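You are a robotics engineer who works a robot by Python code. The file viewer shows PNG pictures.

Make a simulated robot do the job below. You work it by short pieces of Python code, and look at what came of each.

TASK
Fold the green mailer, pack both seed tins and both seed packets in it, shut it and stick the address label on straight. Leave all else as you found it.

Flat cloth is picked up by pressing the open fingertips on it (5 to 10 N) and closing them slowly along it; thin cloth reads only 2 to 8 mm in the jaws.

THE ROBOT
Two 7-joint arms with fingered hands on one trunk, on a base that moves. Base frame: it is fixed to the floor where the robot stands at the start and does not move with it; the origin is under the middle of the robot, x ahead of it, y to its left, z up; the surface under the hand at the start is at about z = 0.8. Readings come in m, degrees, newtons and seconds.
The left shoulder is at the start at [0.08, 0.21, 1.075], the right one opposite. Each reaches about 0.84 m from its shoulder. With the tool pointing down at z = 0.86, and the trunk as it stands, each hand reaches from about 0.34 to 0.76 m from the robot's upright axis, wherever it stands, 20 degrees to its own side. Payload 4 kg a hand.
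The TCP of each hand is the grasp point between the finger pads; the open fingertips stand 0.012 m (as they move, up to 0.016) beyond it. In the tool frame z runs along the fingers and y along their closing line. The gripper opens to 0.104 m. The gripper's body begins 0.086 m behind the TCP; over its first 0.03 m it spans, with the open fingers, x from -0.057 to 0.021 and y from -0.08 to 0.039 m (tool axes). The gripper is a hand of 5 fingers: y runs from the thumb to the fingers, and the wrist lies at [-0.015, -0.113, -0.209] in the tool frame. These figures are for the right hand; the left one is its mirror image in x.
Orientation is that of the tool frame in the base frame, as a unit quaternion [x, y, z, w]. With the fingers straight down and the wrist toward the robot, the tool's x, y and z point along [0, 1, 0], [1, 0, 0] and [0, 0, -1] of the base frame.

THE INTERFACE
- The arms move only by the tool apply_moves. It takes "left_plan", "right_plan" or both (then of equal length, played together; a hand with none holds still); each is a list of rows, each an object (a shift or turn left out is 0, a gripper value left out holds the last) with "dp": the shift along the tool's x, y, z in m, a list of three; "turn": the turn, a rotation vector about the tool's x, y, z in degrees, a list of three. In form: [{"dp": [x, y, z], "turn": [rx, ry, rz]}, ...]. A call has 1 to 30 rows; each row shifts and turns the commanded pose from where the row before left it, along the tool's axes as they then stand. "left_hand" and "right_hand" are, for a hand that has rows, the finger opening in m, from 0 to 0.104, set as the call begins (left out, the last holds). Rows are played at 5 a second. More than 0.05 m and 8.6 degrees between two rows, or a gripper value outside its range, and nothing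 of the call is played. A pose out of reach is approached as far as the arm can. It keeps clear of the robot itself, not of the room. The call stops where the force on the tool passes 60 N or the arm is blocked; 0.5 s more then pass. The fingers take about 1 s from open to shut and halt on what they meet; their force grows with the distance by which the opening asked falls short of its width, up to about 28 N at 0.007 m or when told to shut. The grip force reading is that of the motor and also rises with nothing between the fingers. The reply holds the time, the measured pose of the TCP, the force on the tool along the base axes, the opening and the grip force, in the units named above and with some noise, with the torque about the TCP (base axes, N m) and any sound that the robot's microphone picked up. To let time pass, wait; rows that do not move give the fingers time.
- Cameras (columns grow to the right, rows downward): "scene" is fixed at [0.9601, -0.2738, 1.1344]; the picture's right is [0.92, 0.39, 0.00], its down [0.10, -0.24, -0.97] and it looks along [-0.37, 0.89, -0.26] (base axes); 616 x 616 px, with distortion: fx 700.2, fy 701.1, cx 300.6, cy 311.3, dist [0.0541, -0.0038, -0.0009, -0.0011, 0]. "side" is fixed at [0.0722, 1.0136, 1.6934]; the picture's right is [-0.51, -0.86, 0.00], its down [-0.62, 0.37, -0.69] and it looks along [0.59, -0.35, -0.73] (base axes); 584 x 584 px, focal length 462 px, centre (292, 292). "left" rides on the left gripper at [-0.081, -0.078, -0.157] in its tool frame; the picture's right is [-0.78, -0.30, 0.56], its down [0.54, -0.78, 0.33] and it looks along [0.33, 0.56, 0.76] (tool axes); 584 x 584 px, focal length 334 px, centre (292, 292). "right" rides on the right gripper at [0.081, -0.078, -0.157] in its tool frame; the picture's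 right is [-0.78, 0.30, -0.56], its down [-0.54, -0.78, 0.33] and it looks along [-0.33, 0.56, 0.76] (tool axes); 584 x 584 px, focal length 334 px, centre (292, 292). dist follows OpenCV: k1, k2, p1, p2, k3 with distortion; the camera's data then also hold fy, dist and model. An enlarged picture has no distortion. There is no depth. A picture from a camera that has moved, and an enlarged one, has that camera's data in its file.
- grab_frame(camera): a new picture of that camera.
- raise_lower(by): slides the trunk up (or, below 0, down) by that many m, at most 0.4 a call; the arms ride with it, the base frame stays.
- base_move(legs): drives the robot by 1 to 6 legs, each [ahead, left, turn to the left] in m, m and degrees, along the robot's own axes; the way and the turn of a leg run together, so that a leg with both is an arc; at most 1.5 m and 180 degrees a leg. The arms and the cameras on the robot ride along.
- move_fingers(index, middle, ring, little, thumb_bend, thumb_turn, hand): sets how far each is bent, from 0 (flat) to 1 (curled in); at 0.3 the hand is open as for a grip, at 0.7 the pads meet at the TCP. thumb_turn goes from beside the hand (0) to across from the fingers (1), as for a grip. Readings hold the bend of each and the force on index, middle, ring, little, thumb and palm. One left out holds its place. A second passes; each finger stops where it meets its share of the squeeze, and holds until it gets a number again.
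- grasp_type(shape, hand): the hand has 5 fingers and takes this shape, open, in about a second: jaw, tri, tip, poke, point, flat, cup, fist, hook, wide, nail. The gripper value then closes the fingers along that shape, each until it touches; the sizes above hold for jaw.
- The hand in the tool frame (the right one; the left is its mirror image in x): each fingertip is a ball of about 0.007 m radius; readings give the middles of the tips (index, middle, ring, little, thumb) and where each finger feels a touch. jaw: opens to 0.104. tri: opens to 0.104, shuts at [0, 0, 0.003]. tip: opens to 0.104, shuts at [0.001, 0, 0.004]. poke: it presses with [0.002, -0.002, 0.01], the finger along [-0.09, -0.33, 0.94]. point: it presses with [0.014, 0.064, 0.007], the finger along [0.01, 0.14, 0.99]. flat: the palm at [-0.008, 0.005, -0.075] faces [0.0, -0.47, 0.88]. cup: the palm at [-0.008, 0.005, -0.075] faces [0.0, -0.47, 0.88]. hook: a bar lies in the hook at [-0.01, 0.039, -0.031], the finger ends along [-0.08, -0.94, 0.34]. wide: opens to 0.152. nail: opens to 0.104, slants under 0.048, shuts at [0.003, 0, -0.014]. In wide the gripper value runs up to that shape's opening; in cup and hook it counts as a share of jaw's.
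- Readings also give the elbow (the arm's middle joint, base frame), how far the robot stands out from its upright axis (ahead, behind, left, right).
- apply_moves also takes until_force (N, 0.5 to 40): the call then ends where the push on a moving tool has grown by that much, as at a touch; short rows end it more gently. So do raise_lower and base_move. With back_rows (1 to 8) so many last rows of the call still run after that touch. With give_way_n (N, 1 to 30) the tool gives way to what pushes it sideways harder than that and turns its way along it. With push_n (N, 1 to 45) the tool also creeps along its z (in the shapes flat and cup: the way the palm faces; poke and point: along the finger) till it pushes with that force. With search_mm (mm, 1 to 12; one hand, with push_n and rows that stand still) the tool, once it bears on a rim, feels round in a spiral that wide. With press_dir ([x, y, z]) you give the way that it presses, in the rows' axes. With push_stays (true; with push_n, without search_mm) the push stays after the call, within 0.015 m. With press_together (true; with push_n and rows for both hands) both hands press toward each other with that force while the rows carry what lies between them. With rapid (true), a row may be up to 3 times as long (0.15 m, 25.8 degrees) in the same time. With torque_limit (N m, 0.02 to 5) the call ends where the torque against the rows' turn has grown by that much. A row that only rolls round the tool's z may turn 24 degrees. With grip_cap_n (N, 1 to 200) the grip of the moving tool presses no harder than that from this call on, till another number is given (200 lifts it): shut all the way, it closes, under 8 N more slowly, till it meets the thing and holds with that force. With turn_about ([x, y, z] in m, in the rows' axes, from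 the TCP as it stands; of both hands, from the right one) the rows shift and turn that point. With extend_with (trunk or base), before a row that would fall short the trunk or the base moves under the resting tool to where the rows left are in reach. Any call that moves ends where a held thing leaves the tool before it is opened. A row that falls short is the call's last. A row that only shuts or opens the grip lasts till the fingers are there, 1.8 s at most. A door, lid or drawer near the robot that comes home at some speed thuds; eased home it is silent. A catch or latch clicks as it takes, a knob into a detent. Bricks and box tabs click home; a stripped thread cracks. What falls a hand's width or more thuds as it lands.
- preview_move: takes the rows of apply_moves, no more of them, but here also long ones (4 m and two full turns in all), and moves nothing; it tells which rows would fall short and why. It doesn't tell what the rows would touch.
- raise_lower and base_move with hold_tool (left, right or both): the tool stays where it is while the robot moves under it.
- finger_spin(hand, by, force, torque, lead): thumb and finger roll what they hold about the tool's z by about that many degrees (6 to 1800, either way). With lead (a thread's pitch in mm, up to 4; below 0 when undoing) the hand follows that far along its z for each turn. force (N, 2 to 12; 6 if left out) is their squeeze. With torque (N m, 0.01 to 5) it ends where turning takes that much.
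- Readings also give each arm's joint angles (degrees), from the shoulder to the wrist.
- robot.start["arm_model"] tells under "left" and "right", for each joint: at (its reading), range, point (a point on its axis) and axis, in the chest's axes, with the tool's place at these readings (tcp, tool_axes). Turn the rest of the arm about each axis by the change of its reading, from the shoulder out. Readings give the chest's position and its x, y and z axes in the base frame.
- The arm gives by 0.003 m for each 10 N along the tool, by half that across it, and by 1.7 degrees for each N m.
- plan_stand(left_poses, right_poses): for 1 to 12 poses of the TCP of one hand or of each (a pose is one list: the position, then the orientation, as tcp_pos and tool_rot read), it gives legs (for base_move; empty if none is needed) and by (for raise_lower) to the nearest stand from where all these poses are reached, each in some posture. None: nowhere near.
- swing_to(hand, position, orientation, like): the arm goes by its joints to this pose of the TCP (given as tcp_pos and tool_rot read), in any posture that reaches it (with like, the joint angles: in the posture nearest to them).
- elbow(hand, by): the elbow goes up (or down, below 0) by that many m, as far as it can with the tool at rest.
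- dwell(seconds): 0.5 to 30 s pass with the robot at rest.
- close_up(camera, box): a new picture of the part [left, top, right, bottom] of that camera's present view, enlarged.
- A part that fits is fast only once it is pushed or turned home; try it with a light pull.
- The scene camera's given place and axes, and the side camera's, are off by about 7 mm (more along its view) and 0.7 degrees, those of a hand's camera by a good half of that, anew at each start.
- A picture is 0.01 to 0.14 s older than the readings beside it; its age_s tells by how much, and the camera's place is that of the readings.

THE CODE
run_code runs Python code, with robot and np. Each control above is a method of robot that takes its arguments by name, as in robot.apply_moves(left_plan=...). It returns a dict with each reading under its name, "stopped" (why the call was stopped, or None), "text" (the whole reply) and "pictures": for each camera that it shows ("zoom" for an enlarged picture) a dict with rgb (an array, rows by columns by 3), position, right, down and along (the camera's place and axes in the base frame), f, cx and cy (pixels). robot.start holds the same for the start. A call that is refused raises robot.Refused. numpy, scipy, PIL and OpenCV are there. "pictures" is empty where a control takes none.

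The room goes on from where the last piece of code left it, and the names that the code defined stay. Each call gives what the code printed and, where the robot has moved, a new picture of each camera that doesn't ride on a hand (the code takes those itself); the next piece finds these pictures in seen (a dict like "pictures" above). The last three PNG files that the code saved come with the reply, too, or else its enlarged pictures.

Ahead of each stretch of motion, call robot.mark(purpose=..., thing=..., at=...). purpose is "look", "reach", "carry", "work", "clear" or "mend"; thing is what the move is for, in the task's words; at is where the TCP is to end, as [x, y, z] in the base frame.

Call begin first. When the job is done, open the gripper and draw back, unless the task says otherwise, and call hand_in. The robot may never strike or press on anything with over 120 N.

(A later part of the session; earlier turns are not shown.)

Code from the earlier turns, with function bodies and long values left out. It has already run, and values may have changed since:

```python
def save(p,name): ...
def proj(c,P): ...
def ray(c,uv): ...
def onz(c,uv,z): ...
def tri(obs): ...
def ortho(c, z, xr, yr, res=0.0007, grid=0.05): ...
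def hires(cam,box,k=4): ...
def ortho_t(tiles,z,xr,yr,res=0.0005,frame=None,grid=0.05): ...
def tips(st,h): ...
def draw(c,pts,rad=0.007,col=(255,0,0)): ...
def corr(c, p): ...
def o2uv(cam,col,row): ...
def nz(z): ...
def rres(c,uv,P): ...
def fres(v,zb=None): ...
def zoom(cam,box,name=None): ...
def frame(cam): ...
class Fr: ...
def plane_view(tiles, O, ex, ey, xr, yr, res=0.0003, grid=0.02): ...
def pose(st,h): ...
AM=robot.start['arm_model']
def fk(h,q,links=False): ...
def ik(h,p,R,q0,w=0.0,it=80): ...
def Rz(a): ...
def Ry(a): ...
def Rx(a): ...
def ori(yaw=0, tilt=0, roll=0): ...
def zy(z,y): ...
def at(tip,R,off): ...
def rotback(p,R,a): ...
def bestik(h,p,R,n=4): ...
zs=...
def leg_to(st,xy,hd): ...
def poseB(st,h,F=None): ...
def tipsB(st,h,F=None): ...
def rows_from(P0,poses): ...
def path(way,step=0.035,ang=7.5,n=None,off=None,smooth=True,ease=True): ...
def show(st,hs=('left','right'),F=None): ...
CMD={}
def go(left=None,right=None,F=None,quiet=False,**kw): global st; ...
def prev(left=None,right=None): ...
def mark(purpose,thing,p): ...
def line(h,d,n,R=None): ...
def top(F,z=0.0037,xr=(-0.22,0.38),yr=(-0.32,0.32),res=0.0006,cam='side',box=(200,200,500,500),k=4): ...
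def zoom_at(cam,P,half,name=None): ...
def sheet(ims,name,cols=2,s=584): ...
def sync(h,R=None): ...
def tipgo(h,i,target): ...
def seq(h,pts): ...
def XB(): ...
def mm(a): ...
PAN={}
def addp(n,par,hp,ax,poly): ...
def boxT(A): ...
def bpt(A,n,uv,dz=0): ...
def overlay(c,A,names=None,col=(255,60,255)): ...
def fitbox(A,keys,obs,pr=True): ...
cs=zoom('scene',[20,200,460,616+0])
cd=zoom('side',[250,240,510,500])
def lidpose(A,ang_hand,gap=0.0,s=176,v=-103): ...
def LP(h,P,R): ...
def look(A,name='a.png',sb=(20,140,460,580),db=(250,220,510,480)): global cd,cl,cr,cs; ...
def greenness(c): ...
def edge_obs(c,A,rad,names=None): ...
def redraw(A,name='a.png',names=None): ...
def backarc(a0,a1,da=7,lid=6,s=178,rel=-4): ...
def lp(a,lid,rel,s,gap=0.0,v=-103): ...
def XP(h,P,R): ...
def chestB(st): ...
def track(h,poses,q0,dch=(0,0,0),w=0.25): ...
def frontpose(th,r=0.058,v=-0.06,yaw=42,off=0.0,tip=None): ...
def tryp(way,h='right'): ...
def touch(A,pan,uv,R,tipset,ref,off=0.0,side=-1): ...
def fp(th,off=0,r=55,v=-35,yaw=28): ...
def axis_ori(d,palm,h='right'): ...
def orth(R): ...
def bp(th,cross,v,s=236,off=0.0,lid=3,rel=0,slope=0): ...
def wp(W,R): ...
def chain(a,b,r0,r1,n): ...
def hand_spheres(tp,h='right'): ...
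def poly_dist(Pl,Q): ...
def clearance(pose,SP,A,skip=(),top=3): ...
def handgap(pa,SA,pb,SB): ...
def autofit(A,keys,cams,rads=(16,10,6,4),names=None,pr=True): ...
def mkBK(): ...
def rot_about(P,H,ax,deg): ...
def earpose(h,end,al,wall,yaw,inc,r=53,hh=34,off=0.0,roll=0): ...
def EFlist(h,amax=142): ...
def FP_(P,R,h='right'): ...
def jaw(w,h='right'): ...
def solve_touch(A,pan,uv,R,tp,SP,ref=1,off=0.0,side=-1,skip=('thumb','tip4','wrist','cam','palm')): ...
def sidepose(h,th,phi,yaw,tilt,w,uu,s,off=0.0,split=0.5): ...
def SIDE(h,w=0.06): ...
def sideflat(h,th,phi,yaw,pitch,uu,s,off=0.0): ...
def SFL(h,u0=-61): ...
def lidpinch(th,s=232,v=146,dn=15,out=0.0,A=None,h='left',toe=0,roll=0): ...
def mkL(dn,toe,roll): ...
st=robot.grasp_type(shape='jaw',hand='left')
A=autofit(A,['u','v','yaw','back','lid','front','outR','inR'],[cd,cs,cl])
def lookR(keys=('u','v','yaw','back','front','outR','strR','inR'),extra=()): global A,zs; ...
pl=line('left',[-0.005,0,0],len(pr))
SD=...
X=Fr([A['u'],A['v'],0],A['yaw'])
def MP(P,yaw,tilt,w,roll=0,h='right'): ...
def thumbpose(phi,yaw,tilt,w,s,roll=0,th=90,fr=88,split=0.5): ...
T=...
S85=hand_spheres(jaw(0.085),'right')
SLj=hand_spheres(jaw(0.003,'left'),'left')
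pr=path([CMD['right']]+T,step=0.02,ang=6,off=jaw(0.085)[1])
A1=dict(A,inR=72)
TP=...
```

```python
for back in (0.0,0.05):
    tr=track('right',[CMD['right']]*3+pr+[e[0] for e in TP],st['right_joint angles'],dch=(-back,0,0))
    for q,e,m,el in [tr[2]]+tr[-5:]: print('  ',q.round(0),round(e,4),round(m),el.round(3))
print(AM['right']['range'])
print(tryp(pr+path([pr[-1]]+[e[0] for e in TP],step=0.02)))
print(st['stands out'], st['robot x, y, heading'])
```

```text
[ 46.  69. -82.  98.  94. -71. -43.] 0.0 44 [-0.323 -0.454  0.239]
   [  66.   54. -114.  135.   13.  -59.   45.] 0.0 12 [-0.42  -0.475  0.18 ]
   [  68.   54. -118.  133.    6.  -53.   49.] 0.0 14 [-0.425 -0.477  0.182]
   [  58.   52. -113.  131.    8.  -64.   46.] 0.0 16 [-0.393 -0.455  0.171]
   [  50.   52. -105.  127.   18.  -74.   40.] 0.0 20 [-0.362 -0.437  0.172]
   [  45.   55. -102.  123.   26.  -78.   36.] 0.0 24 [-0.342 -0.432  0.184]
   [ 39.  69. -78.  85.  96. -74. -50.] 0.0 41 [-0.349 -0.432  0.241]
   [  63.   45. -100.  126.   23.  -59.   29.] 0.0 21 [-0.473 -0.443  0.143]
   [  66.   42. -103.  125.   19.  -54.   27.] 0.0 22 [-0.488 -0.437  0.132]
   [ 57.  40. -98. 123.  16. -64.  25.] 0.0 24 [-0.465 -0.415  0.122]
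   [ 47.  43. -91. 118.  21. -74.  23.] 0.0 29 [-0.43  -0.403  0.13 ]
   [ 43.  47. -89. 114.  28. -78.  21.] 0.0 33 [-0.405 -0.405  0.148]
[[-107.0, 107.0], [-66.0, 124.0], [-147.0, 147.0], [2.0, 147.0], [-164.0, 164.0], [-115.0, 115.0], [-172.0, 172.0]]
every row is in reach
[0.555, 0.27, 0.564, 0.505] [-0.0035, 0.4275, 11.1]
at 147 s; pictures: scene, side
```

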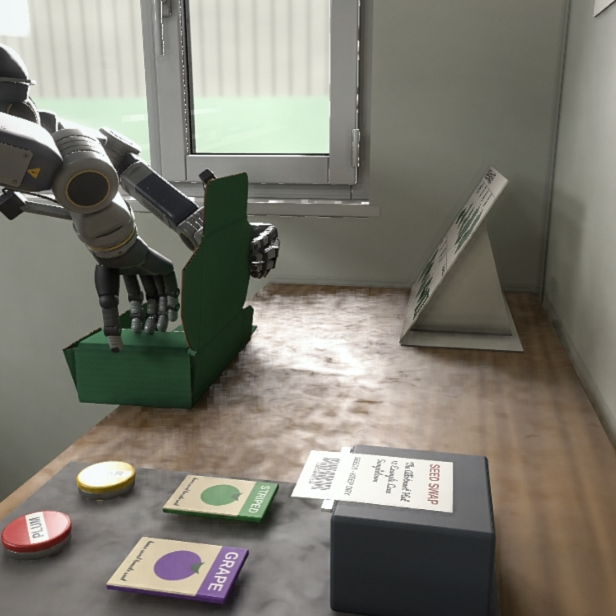

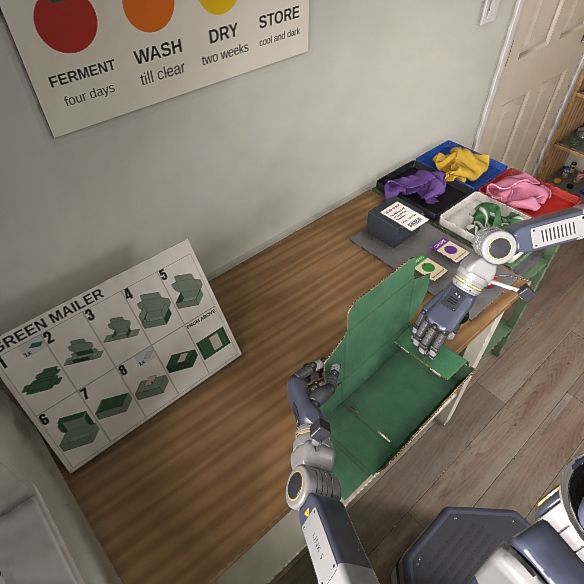

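```python
Ta=[MP([-0.001,-0.062,0.0905],82,-1,0.06),MP([-0.012,-0.064,0.091],58,-1,0.06)]
pr=path([CMD['right']]+Ta,step=0.02,ang=6,off=jaw(0.06)[1])
Tb=[MP([-0.015,-0.061,0.091],45,0,0.085),MP([-0.018,-0.060,0.091],34,5,0.085),MP([-0.018,-0.060,0.092],32,17,0.085)]
mark('work','green mailer (front wall)',Tb[-1][0])
go(left=line('left',[-0.004,0,0],len(pr)),right=pr,grip_cap_n=10)
pr=path([CMD['right']]+Tb,step=0.02,ang=6,off=jaw(0.085)[1],ease=False)
go(right=pr,right_hand=0.085)
print(X.inv(tipsB(st,'right')))
A.update(inR=70,strR=15)
lookR(keys=('u','v','yaw','back','front','inR'))
```

```text
t 150.4 stopped None
  left p [-0.0734  0.1432  0.16  ] z [ 0.18 -0.98 -0.08] y [0.98 0.18 0.03] F [ 0.6  0.5 -0.2] w 0.0 ff [6.6, 2.4, 1.5, 0.0, 10.2, 0.1] 
     q [77.0, 75.4, -118.8, 95.7, 34.5, 27.8, 117.8] elb [-0.458  0.469  0.287]
  right p [-0.1919 -0.0985  0.0951] z [-0.01 -0.02 -1.  ] y [ 0.5   0.86 -0.02] F [ 0.6 -0.3  1.2] w 0.0606 ff [0.0, 1.1, 0.0, 0.1, 0.0, 0.1] 
     q [52.3, 77.1, -93.4, 118.4, 72.4, -57.3, 7.8] elb [-0.336 -0.482  0.29 ]
  >> ["left joints allow a turn about the tool's z of: [120.0, -30.0]", "right joints allow a turn about the tool's z of: [140.0, -190.0]"]
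t 152.3 stopped None
  right p [-0.217  -0.0859  0.0792] z [ 0.24  0.16 -0.96] y [0.79 0.53 0.29] F [-0.4 -0.9  0.2] w 0.0861 ff [0.0, 0.8, 0.0, 0.0, 0.0, 0.0] 
     q [65.3, 58.6, -116.1, 135.6, 10.6, -57.7, 51.7] elb [-0.41  -0.485  0.201]
  >> ["right joints allow a turn about the tool's z of: [70.0, -40.0]"]
[[-0.0289 -0.047   0.0896]
 [-0.0189 -0.0616  0.0901]
 [-0.0115 -0.0766  0.0942]
 [-0.0079 -0.0927  0.1086]
 [-0.1059 -0.1034  0.0621]]
fit u=-0.1590(0.2) v=-0.0112(0.3) yaw=3.2(0.1) back=81.3(0.2) front=76.2(0.2) inR=71.1(0.5) n 287 med 0.53
at 152 s; pictures: scene, side, a.png, b.png
```

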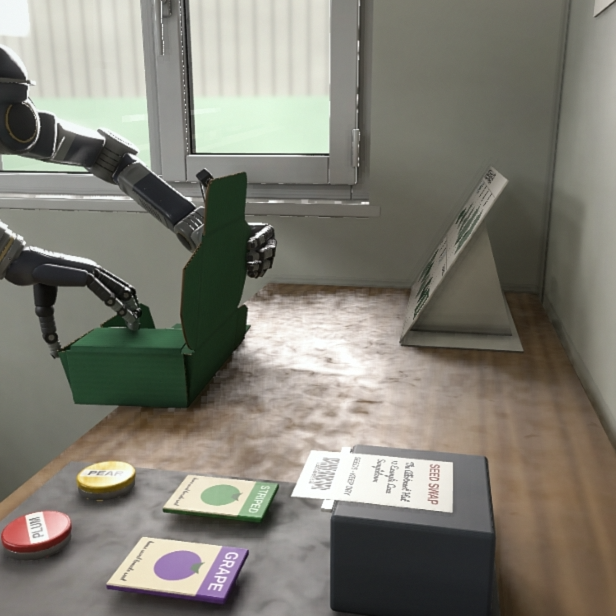

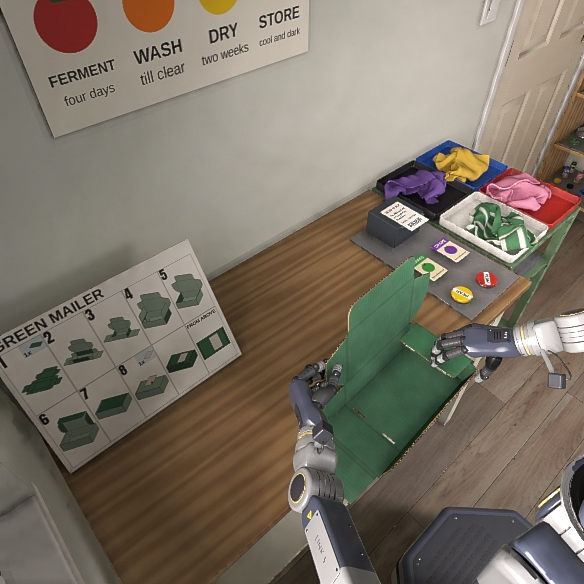

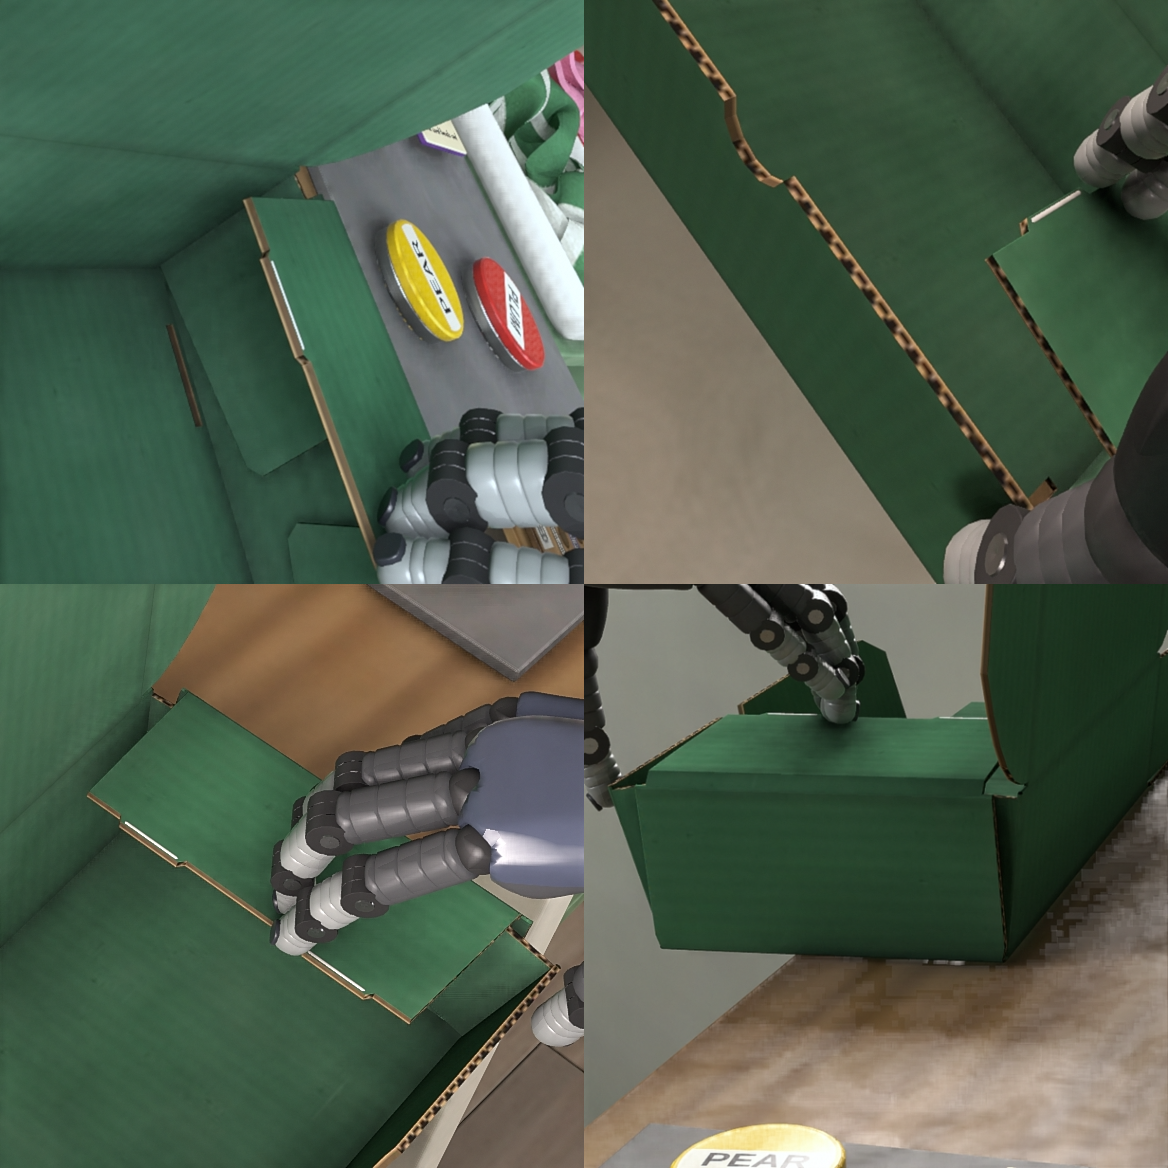

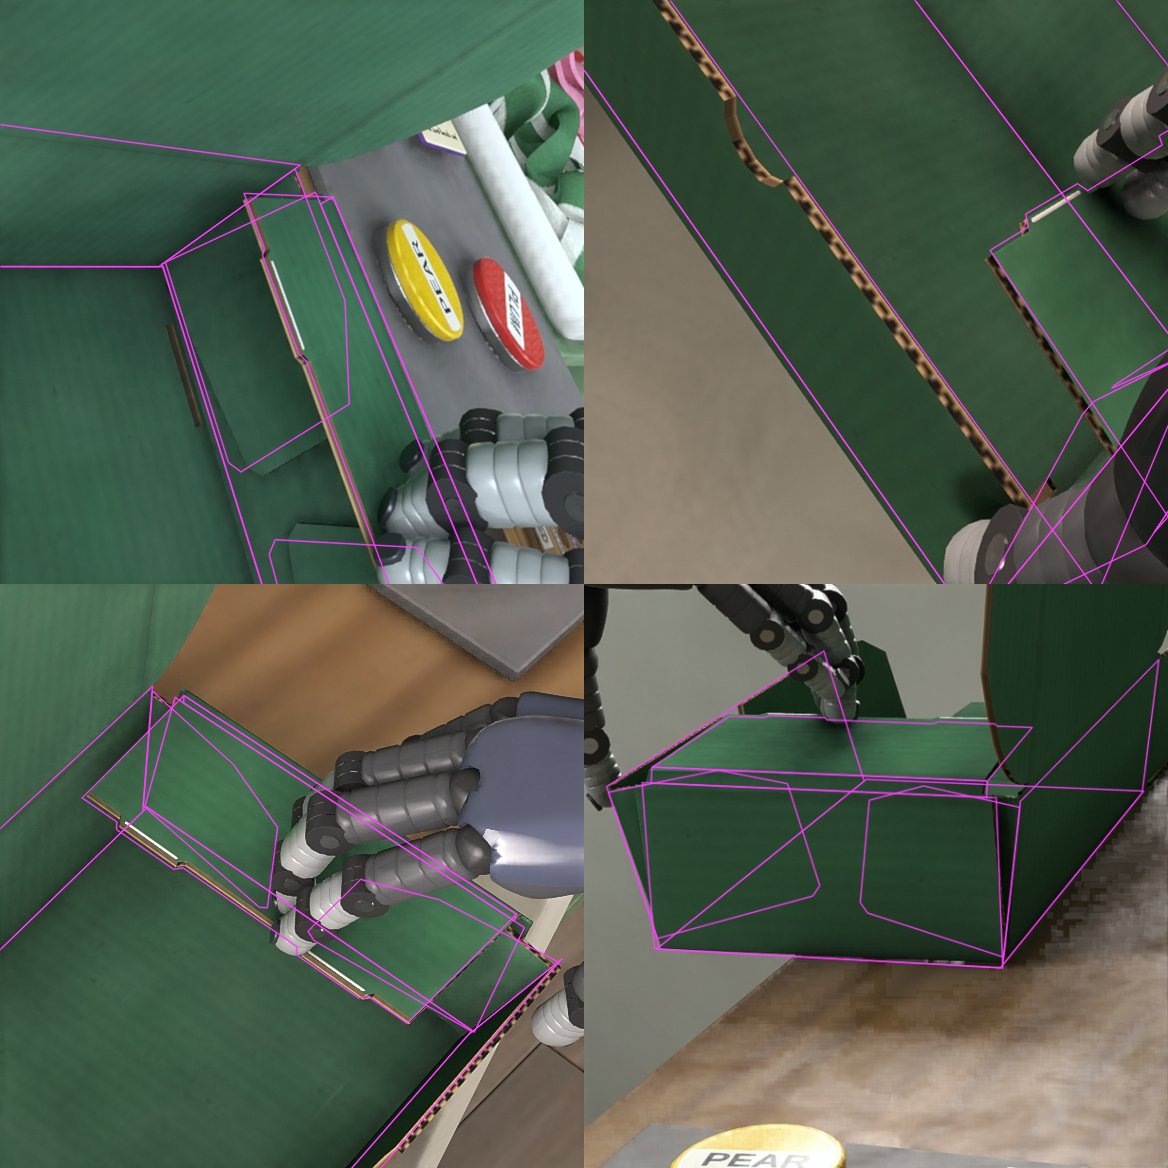

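```python
X=Fr([A['u'],A['v'],0],A['yaw'])
print(X.inv(tipsB(st,'right')))
P1=MP([-0.011,-0.060,0.090],30,22,0.06)
print(X.inv(P1[0]+jaw(0.06)@P1[1].T))
pr=path([CMD['right'],P1],n=5)
mark('work','green mailer (front wall)',P1[0])
go(right=pr,right_hand=0.06)
show(st,['left'])
A.update(front=84,back=84,earFR=96,earBR=96,outR=90)
lookR(keys=('u','v','yaw','back','front','inR'))
X=Fr([A['u'],A['v'],0],A['yaw'])
print(X.inv(tipsB(st,'right')))
```

```text
[[-0.0236 -0.0409  0.0896]
 [-0.014  -0.0557  0.0901]
 [-0.007  -0.071   0.0942]
 [-0.0037 -0.0871  0.1086]
 [-0.102  -0.0954  0.0621]]
[[-0.0202 -0.0463  0.0897]
 [-0.011  -0.06    0.09  ]
 [-0.0036 -0.0747  0.0936]
 [-0.0006 -0.0909  0.1067]
 [-0.0772 -0.0859  0.0628]]
t 153.8 stopped None
  right p [-0.2054 -0.0836  0.0793] z [ 0.31  0.2  -0.93] y [0.78 0.51 0.37] F [-1.   0.1  0.6] w 0.0589 ff [0.4, 0.7, 0.0, 0.1, 1.4, 0.0] 
     q [69.6, 55.7, -120.3, 134.2, 2.3, -52.5, 52.6] elb [-0.43  -0.482  0.193]
  >> ["right joints allow a turn about the tool's z of: [180.0, -40.0]"]
t 153.8 stopped None
  left p [-0.0737  0.1427  0.1608] z [ 0.18 -0.98 -0.08] y [0.98 0.18 0.03] F [-0.1  0.1 -0.3] w 0.0 ff [7.4, 2.6, 1.0, 0.0, 10.8, 0.0] 
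     q [77.1, 75.7, -118.7, 96.0, 34.6, 27.7, 118.0] elb [-0.459  0.469  0.287]
  >> ["right joints allow a turn about the tool's z of: [180.0, -40.0]"]
fit u=-0.1545(0.2) v=-0.0103(0.4) yaw=2.9(0.2) back=87.3(0.4) front=83.2(0.6) inR=76.1(0.7) n 247 med 0.75
[[-0.0271 -0.0482  0.0893]
 [-0.0165 -0.0609  0.0896]
 [-0.013  -0.0782  0.0917]
 [-0.008  -0.0917  0.1046]
 [-0.0818 -0.0861  0.0635]]
at 154 s; pictures: scene, side, a.png, b.png
```

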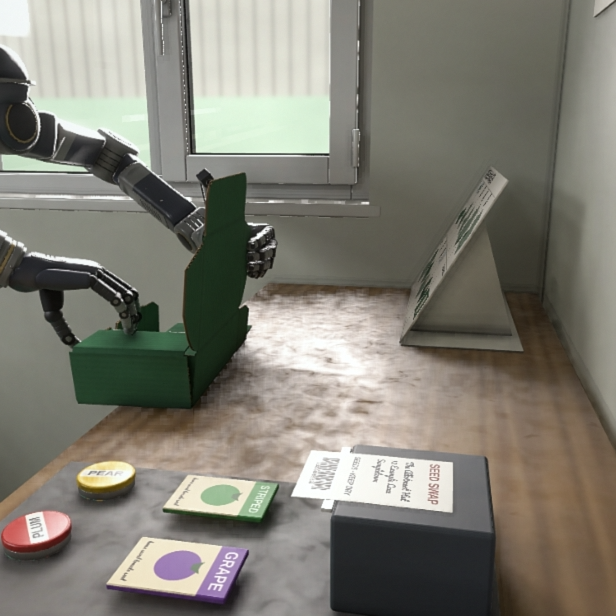

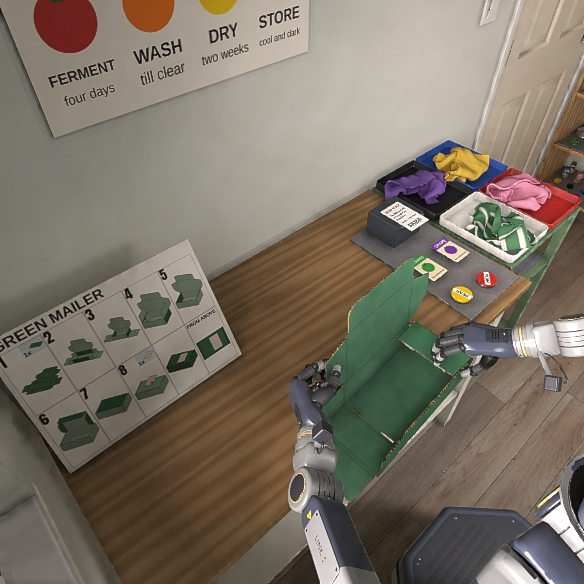

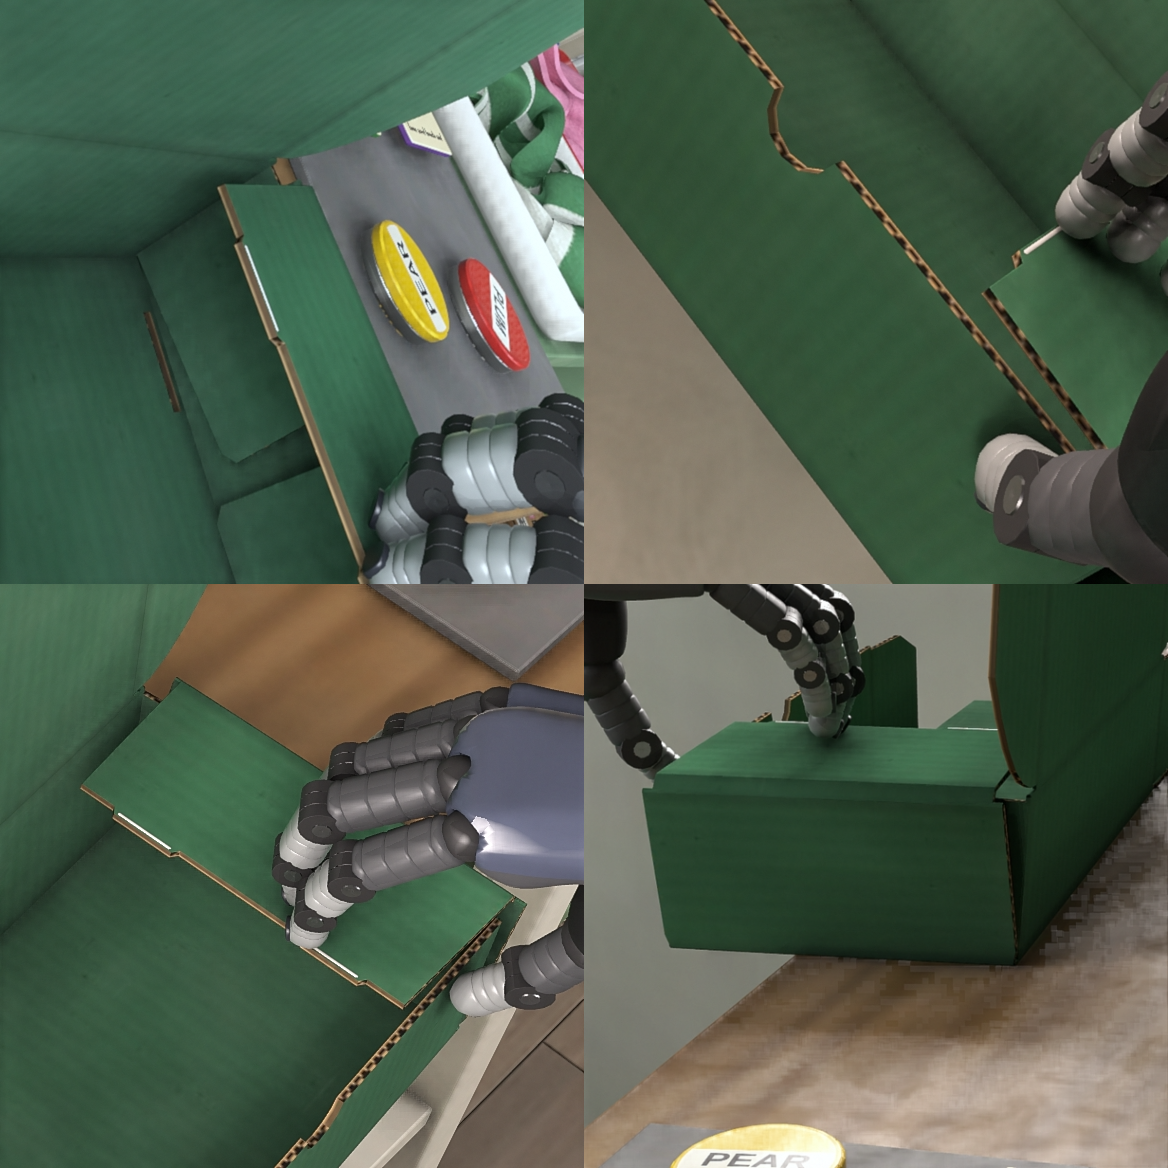

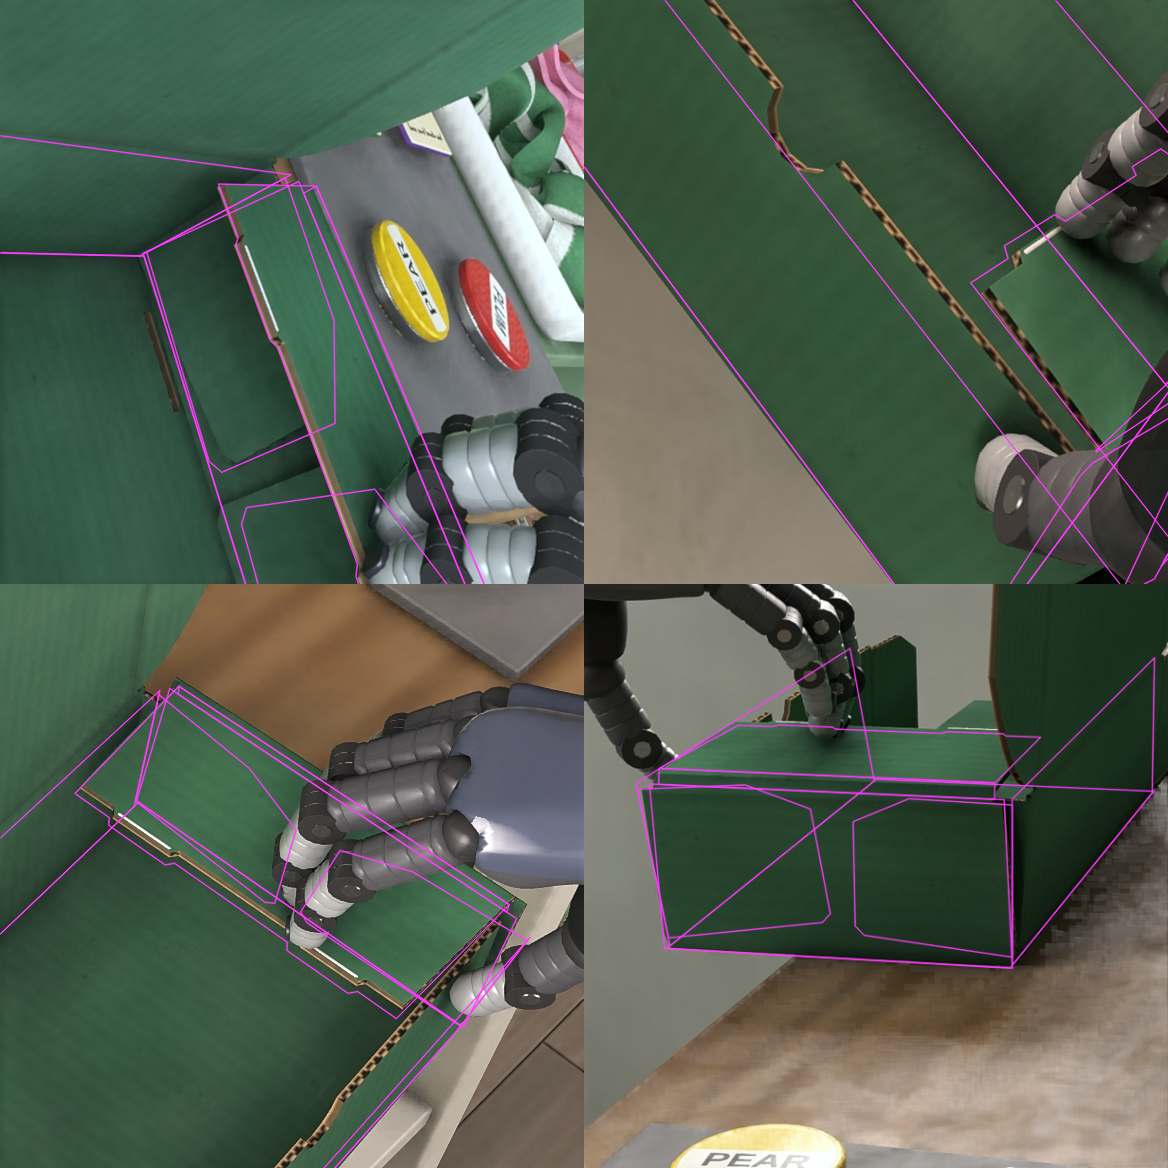

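```python
A.update(front=90,back=83,earFR=100,earBR=92,outR=89,inR=73)
look(None,'a.png',(0,180,360,540),(280,230,500,450))
A=autofit(A,['u','v','yaw','tip','back','lid','front','outR','inR'],[cd,cs,cl]+zs,rads=(8,5,4))
redraw(A)
X=Fr([A['u'],A['v'],0],A['yaw'])
print(X.inv(tipsB(st,'right')))
print(X.inv(tipsB(st,'left')))
```

```text
fit u=-0.1550(0.2) v=-0.0094(0.4) yaw=3.6(0.1) tip=-0.7(0.1) back=84.7(0.3) lid=0.2(0.4) front=89.4(0.6) outR=87.3(0.4) inR=78.3(0.6) n 536 med 0.61
[[-0.0273 -0.0487  0.0893]
 [-0.0168 -0.0616  0.0896]
 [-0.0136 -0.079   0.0917]
 [-0.0087 -0.0925  0.1046]
 [-0.0825 -0.086   0.0635]]
[[0.0961 0.142  0.1674]
 [0.0957 0.1447 0.1493]
 [0.0936 0.1488 0.1334]
 [0.0919 0.1624 0.1189]
 [0.0826 0.1429 0.1614]]
at 154 s; pictures: a.png
```

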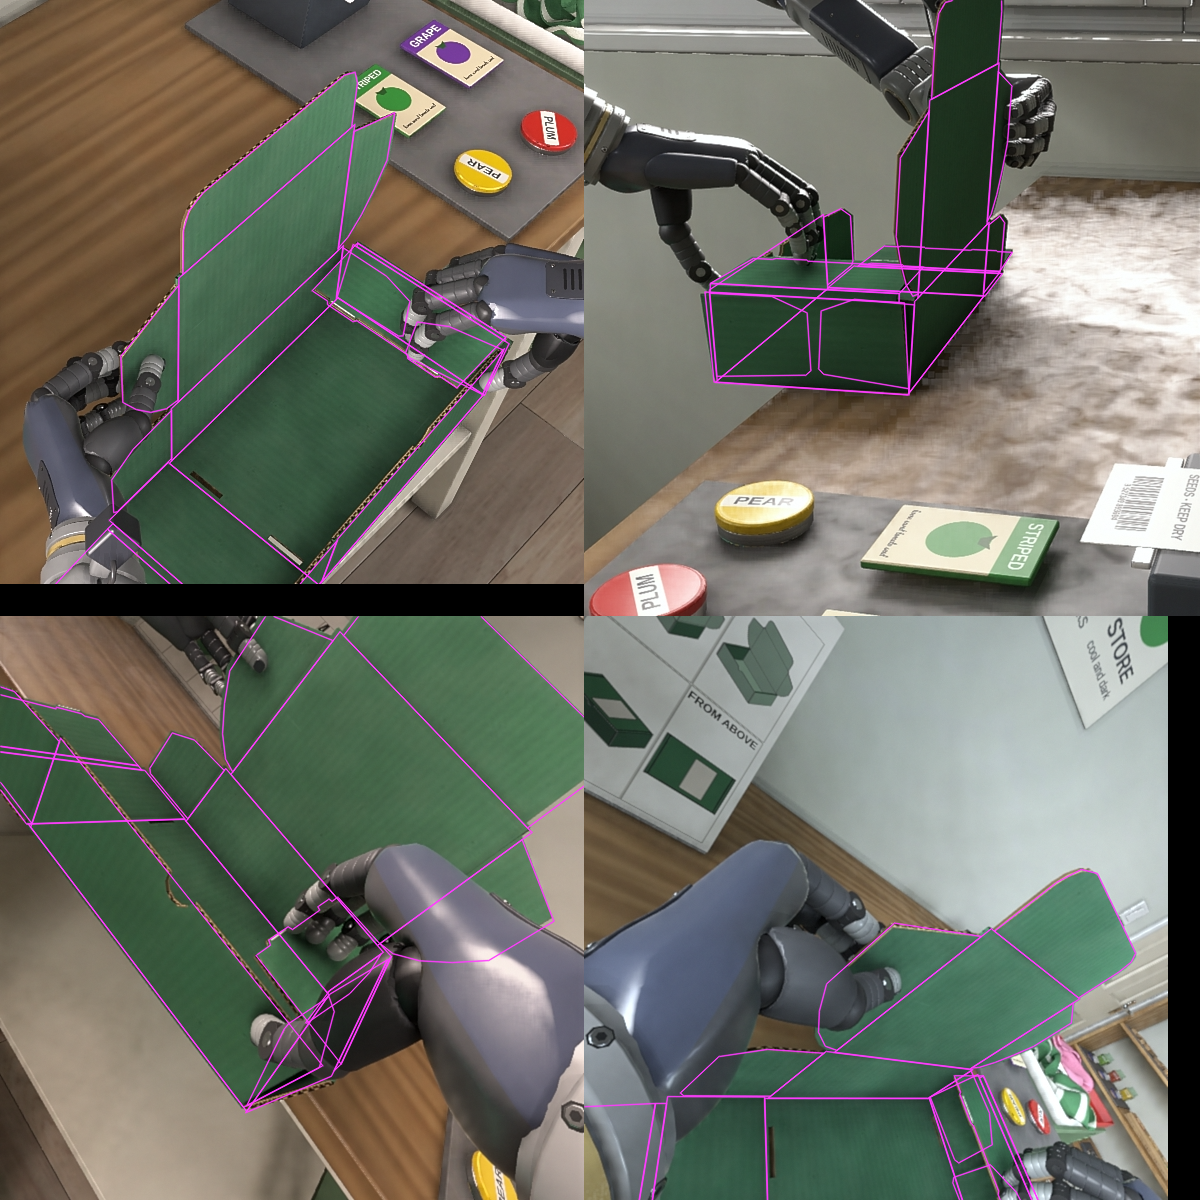

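```python
A['tip']=0
TP=[thumbpose(108,30,14,0.06,252,roll=-4,th=89,fr=89),thumbpose(128,32,4,0.06,255,roll=-8,th=89,fr=89),thumbpose(150,34,-4,0.06,256,roll=-10,th=89,fr=89)]
for p,A2,SP in TP: print(X.inv(p[0]+jaw(0.06)@p[1].T).round(3).tolist(),clearance(p,SP,A2,top=5))
pr=path([CMD['right']]+[e[0] for e in TP],step=0.005,off=jaw(0.06)[1],ease=False)
pl=path([CMD['left'],(CMD['left'][0]+[-0.006,0,-0.0015],CMD['left'][1])],n=4,ease=False); pl=pl+[pl[-1]]*(len(pr)-4)
print(len(pr)); 
if prev(pl,pr):
    mark('work','green mailer (right inner wall)',pr[-1][0])
    go(left=pl,right=pr,until_force=7)
    print(X.inv(tipsB(st,'right')))
    A.update(strR=65,inR=80,outR=88,earFR=92)
    lookR(keys=('u','v','yaw','back','front'))
```

```text
[[-0.023, -0.044, 0.068], [-0.014, -0.058, 0.069], [-0.007, -0.072, 0.074], [-0.003, -0.087, 0.089], [-0.083, -0.085, 0.051]] ['tip4-front 0', 'tip1-inR 0', 'thumb-earFR 21', 'tip3-strR 22', 'thumb-outR 25']
[[-0.023, -0.046, 0.048], [-0.013, -0.059, 0.05], [-0.005, -0.073, 0.056], [0.001, -0.085, 0.072], [-0.083, -0.09, 0.044]] ['tip4-front 0', 'tip2-inR 0', 'tip4-earFR 18', 'tip3-strR 21', 'tip4-outR 21']
[[-0.025, -0.056, 0.029], [-0.014, -0.069, 0.032], [-0.005, -0.081, 0.038], [0.003, -0.091, 0.055], [-0.083, -0.102, 0.036]] ['tip3-inR 0', 'tip4-front 0', 'tip4-earFR 7', 'tip4-outR 10', 'tip3-earBR 13']
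13
every row is in reach
t 157.4 stopped stopped in row 13 (right hand): the held thing left the tool; the commanded pose is now the measured one
  left p [-0.0798  0.1425  0.159 ] z [ 0.18 -0.98 -0.08] y [0.98 0.18 0.03] F [-0.2  1.  -0.5] w 0.0 ff [7.2, 3.0, 1.1, 0.1, 11.1, 0.1] 
     q [78.1, 75.4, -119.1, 97.2, 34.4, 27.3, 117.4] elb [-0.463  0.471  0.284]
  right p [-0.2039 -0.0937  0.0373] z [ 0.05 -0.18 -0.98] y [ 0.79  0.61 -0.07] F [-0.3  1.2  1.3] w 0.0592 ff [0.1, 0.1, 1.6, 0.0, 0.0, 0.1] 
     q [42.8, 61.5, -102.3, 123.5, 29.9, -78.3, 42.6] elb [-0.32  -0.432  0.21 ]
  >> ["left joints allow a turn about the tool's z of: [120.0, -30.0]", "right joints allow a turn about the tool's z of: [50.0, -220.0]", 'stopped in row 13 (right hand): the held thing left the tool; the commanded pose is now the measured one']
[[-0.0272 -0.0569  0.0302]
 [-0.0167 -0.07    0.0339]
 [-0.0049 -0.0815  0.0398]
 [ 0.0027 -0.092   0.0538]
 [-0.0858 -0.1036  0.0365]]
fit u=-0.1513(0.2) v=-0.0122(0.3) yaw=6.8(0.1) back=91.2(0.6) front=86.7(0.5) n 259 med 0.46
at 157 s; pictures: scene, side, a.png, b.png
```

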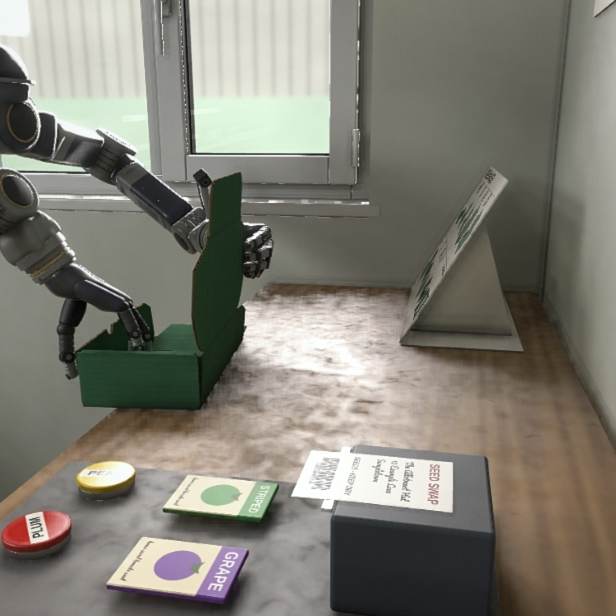

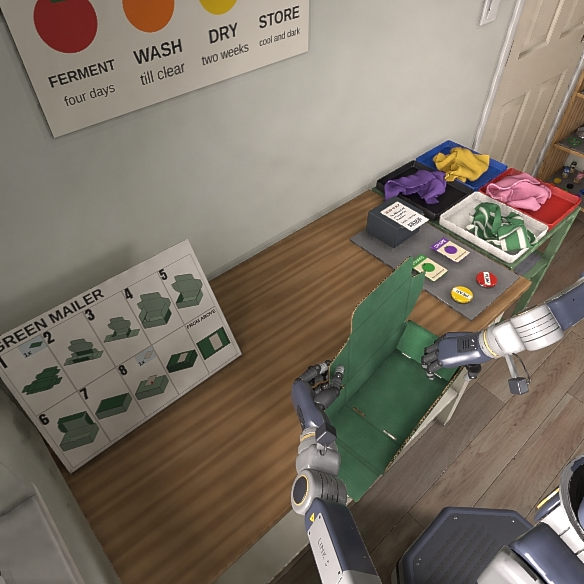

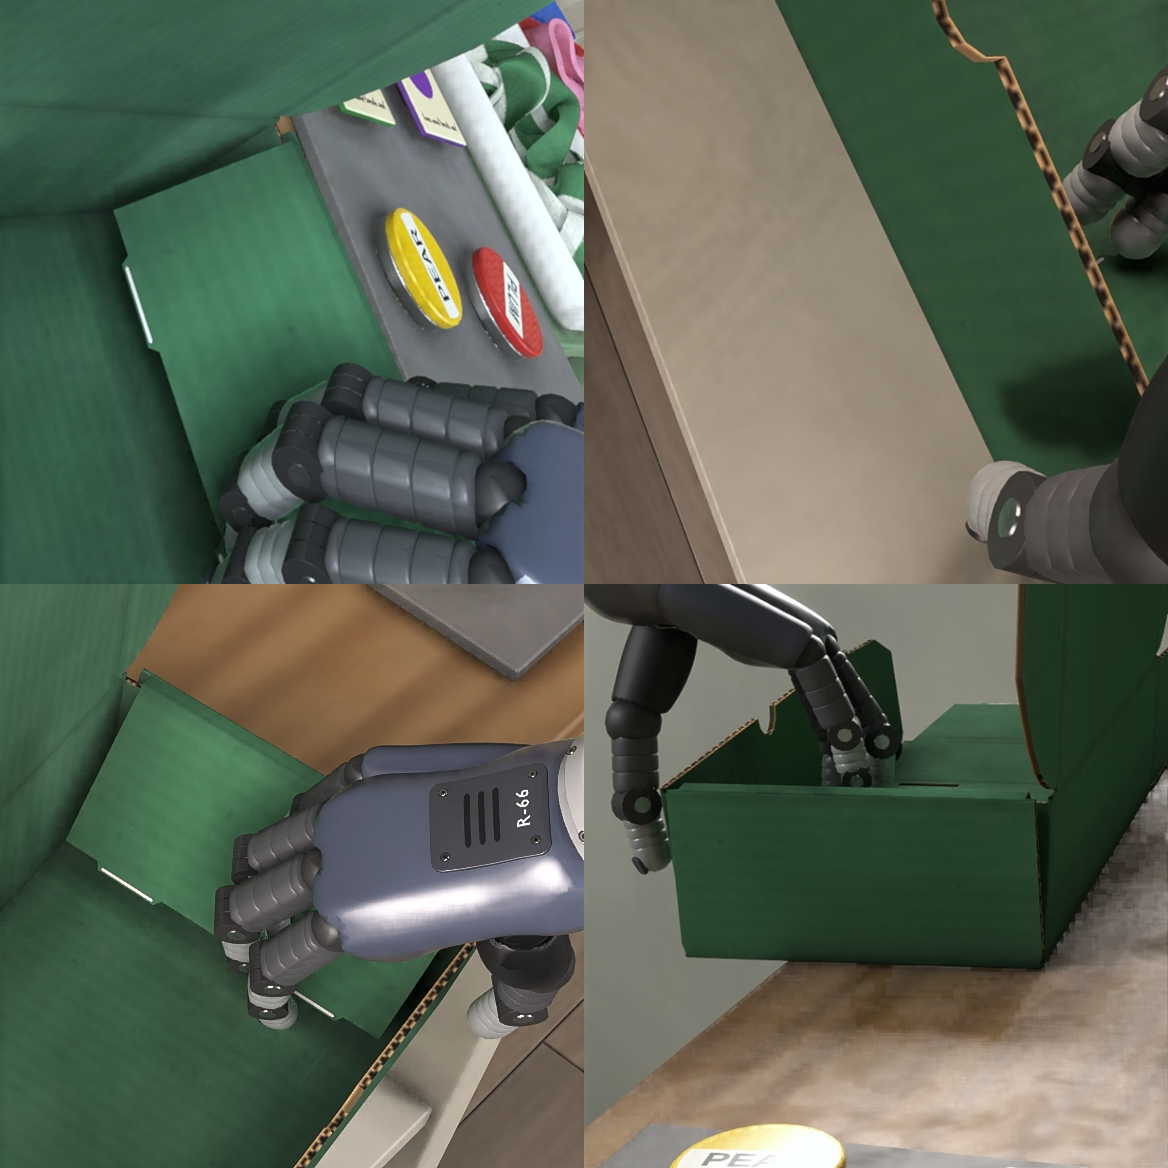

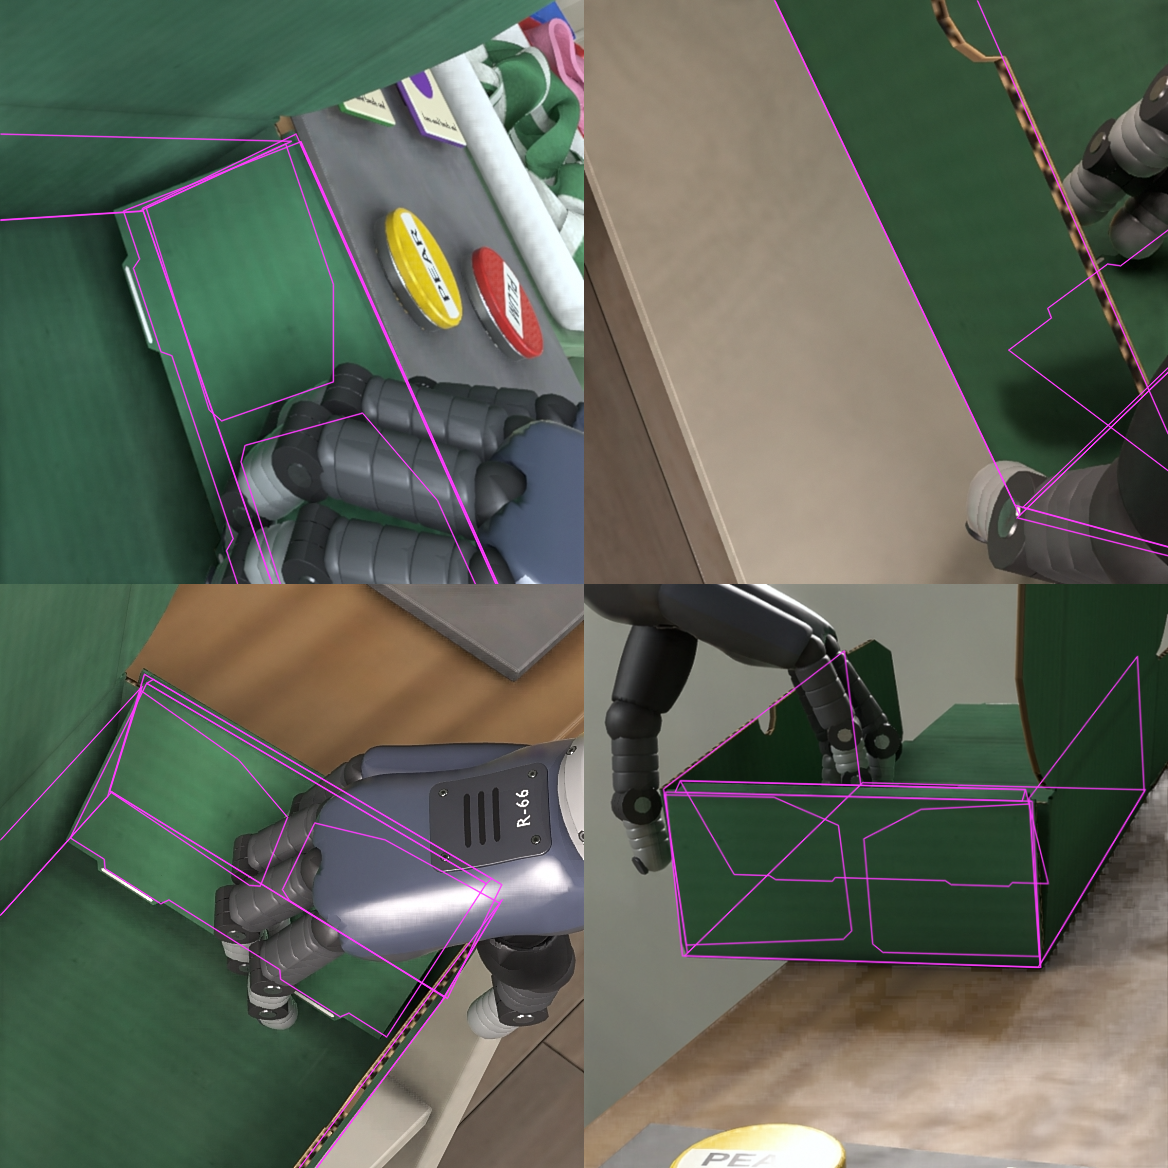

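```python
A.update(back=88)
A=autofit(A,['u','v','yaw','back','front','outR','inR'],zs,rads=(10,6,4))
X=Fr([A['u'],A['v'],0],A['yaw'])
print(X.inv(tipsB(st,'right')))
def rp(phi,yaw,tilt,w,uu,s,roll=0,th=89):
    A2=dict(A,outR=th,strR=phi/2,inR=phi/2); R=X.R@ori(yaw,tilt,roll); tp=jaw(w); SP=hand_spheres(tp,'right')
    return solve_touch(A2,'inR',(uu,-s),R,tp,SP),A2,SP
Q=[rp(146,42,-4,0.08,-24,252,roll=-7),rp(146,60,-4,0.08,-16,246,roll=-3),rp(147,88,-4,0.08,4,240)]
pr=path([CMD['right']]+[e[0] for e in Q],step=0.02,ang=6,off=jaw(0.08)[1])
S8=hand_spheres(jaw(0.08),'right')
for p in pr: print(X.inv(p[0]+jaw(0.08)[[1,4]]@p[1].T).round(3).tolist(),clearance(p,S8,Q[0][1],top=4))
print(tryp(pr))
```

```text
fit u=-0.1491(0.2) v=-0.0153(0.6) yaw=6.8(0.1) back=90.3(0.6) front=85.7(0.4) outR=92.9(3.6) inR=207.5(4.2) n 205 med 0.47
dropped ['inR']
fit u=-0.1490(0.2) v=-0.0156(0.5) yaw=6.8(0.1) back=90.4(0.6) front=85.7(0.4) outR=91.3(0.5) n 264 med 0.36
[[-0.0355 -0.0484  0.0302]
 [-0.0257 -0.062   0.0339]
 [-0.0146 -0.0742  0.0398]
 [-0.0076 -0.0851  0.0538]
 [-0.0966 -0.0918  0.0365]]
[[-0.02, -0.061, 0.034], [-0.105, -0.105, 0.04]] ['tip2-inR 4', 'thumb-front 18', 'tip3-earFR 20', 'tip3-earBR 21']
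[[-0.023, -0.067, 0.037], [-0.104, -0.118, 0.043]] ['tip2-inR 1', 'tip3-earFR 15', 'thumb-front 16', 'tip3-earBR 17']
[[-0.024, -0.07, 0.038], [-0.099, -0.128, 0.045]] ['tip2-inR 0', 'tip3-earFR 14', 'thumb-front 14', 'dist3-strR 16']
[[-0.022, -0.072, 0.04], [-0.092, -0.137, 0.047]] ['tip2-inR -1', 'thumb-outR 15', 'thumb-front 15', 'thumb-earFR 15']
[[-0.019, -0.073, 0.041], [-0.083, -0.144, 0.048]] ['tip2-inR 0', 'tip3-earBR 15', 'thumb-outR 15', 'dist3-strR 16']
[[-0.016, -0.074, 0.041], [-0.073, -0.151, 0.049]] ['tip2-inR 0', 'tip3-earBR 15', 'dist3-strR 17', 'thumb-outR 20']
[[-0.013, -0.076, 0.042], [-0.063, -0.157, 0.05]] ['tip2-inR 0', 'tip3-earBR 16', 'dist3-strR 18', 'tip3-outR 22']
[[-0.01, -0.077, 0.042], [-0.052, -0.162, 0.05]] ['tip2-inR 0', 'tip3-earBR 17', 'dist3-strR 19', 'tip3-outR 23']
[[-0.006, -0.078, 0.043], [-0.041, -0.167, 0.051]] ['tip2-inR 0', 'tip3-earBR 19', 'dist3-strR 20', 'tip3-outR 24']
[[-0.002, -0.08, 0.043], [-0.028, -0.171, 0.051]] ['tip1-inR 0', 'tip3-earBR 20', 'dist3-strR 22', 'tip1-earFR 25']
[[0.002, -0.081, 0.044], [-0.016, -0.174, 0.052]] ['tip1-inR -1', 'palm-dustR 22', 'palm-lid 22', 'tip3-earBR 22']
[[0.004, -0.081, 0.044], [-0.01, -0.176, 0.052]] ['tip1-inR -1', 'palm-dustR 18', 'palm-lid 18', 'tip0-earFR 22']
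every row is in reach
at 157 s; pictures: scene, side
```

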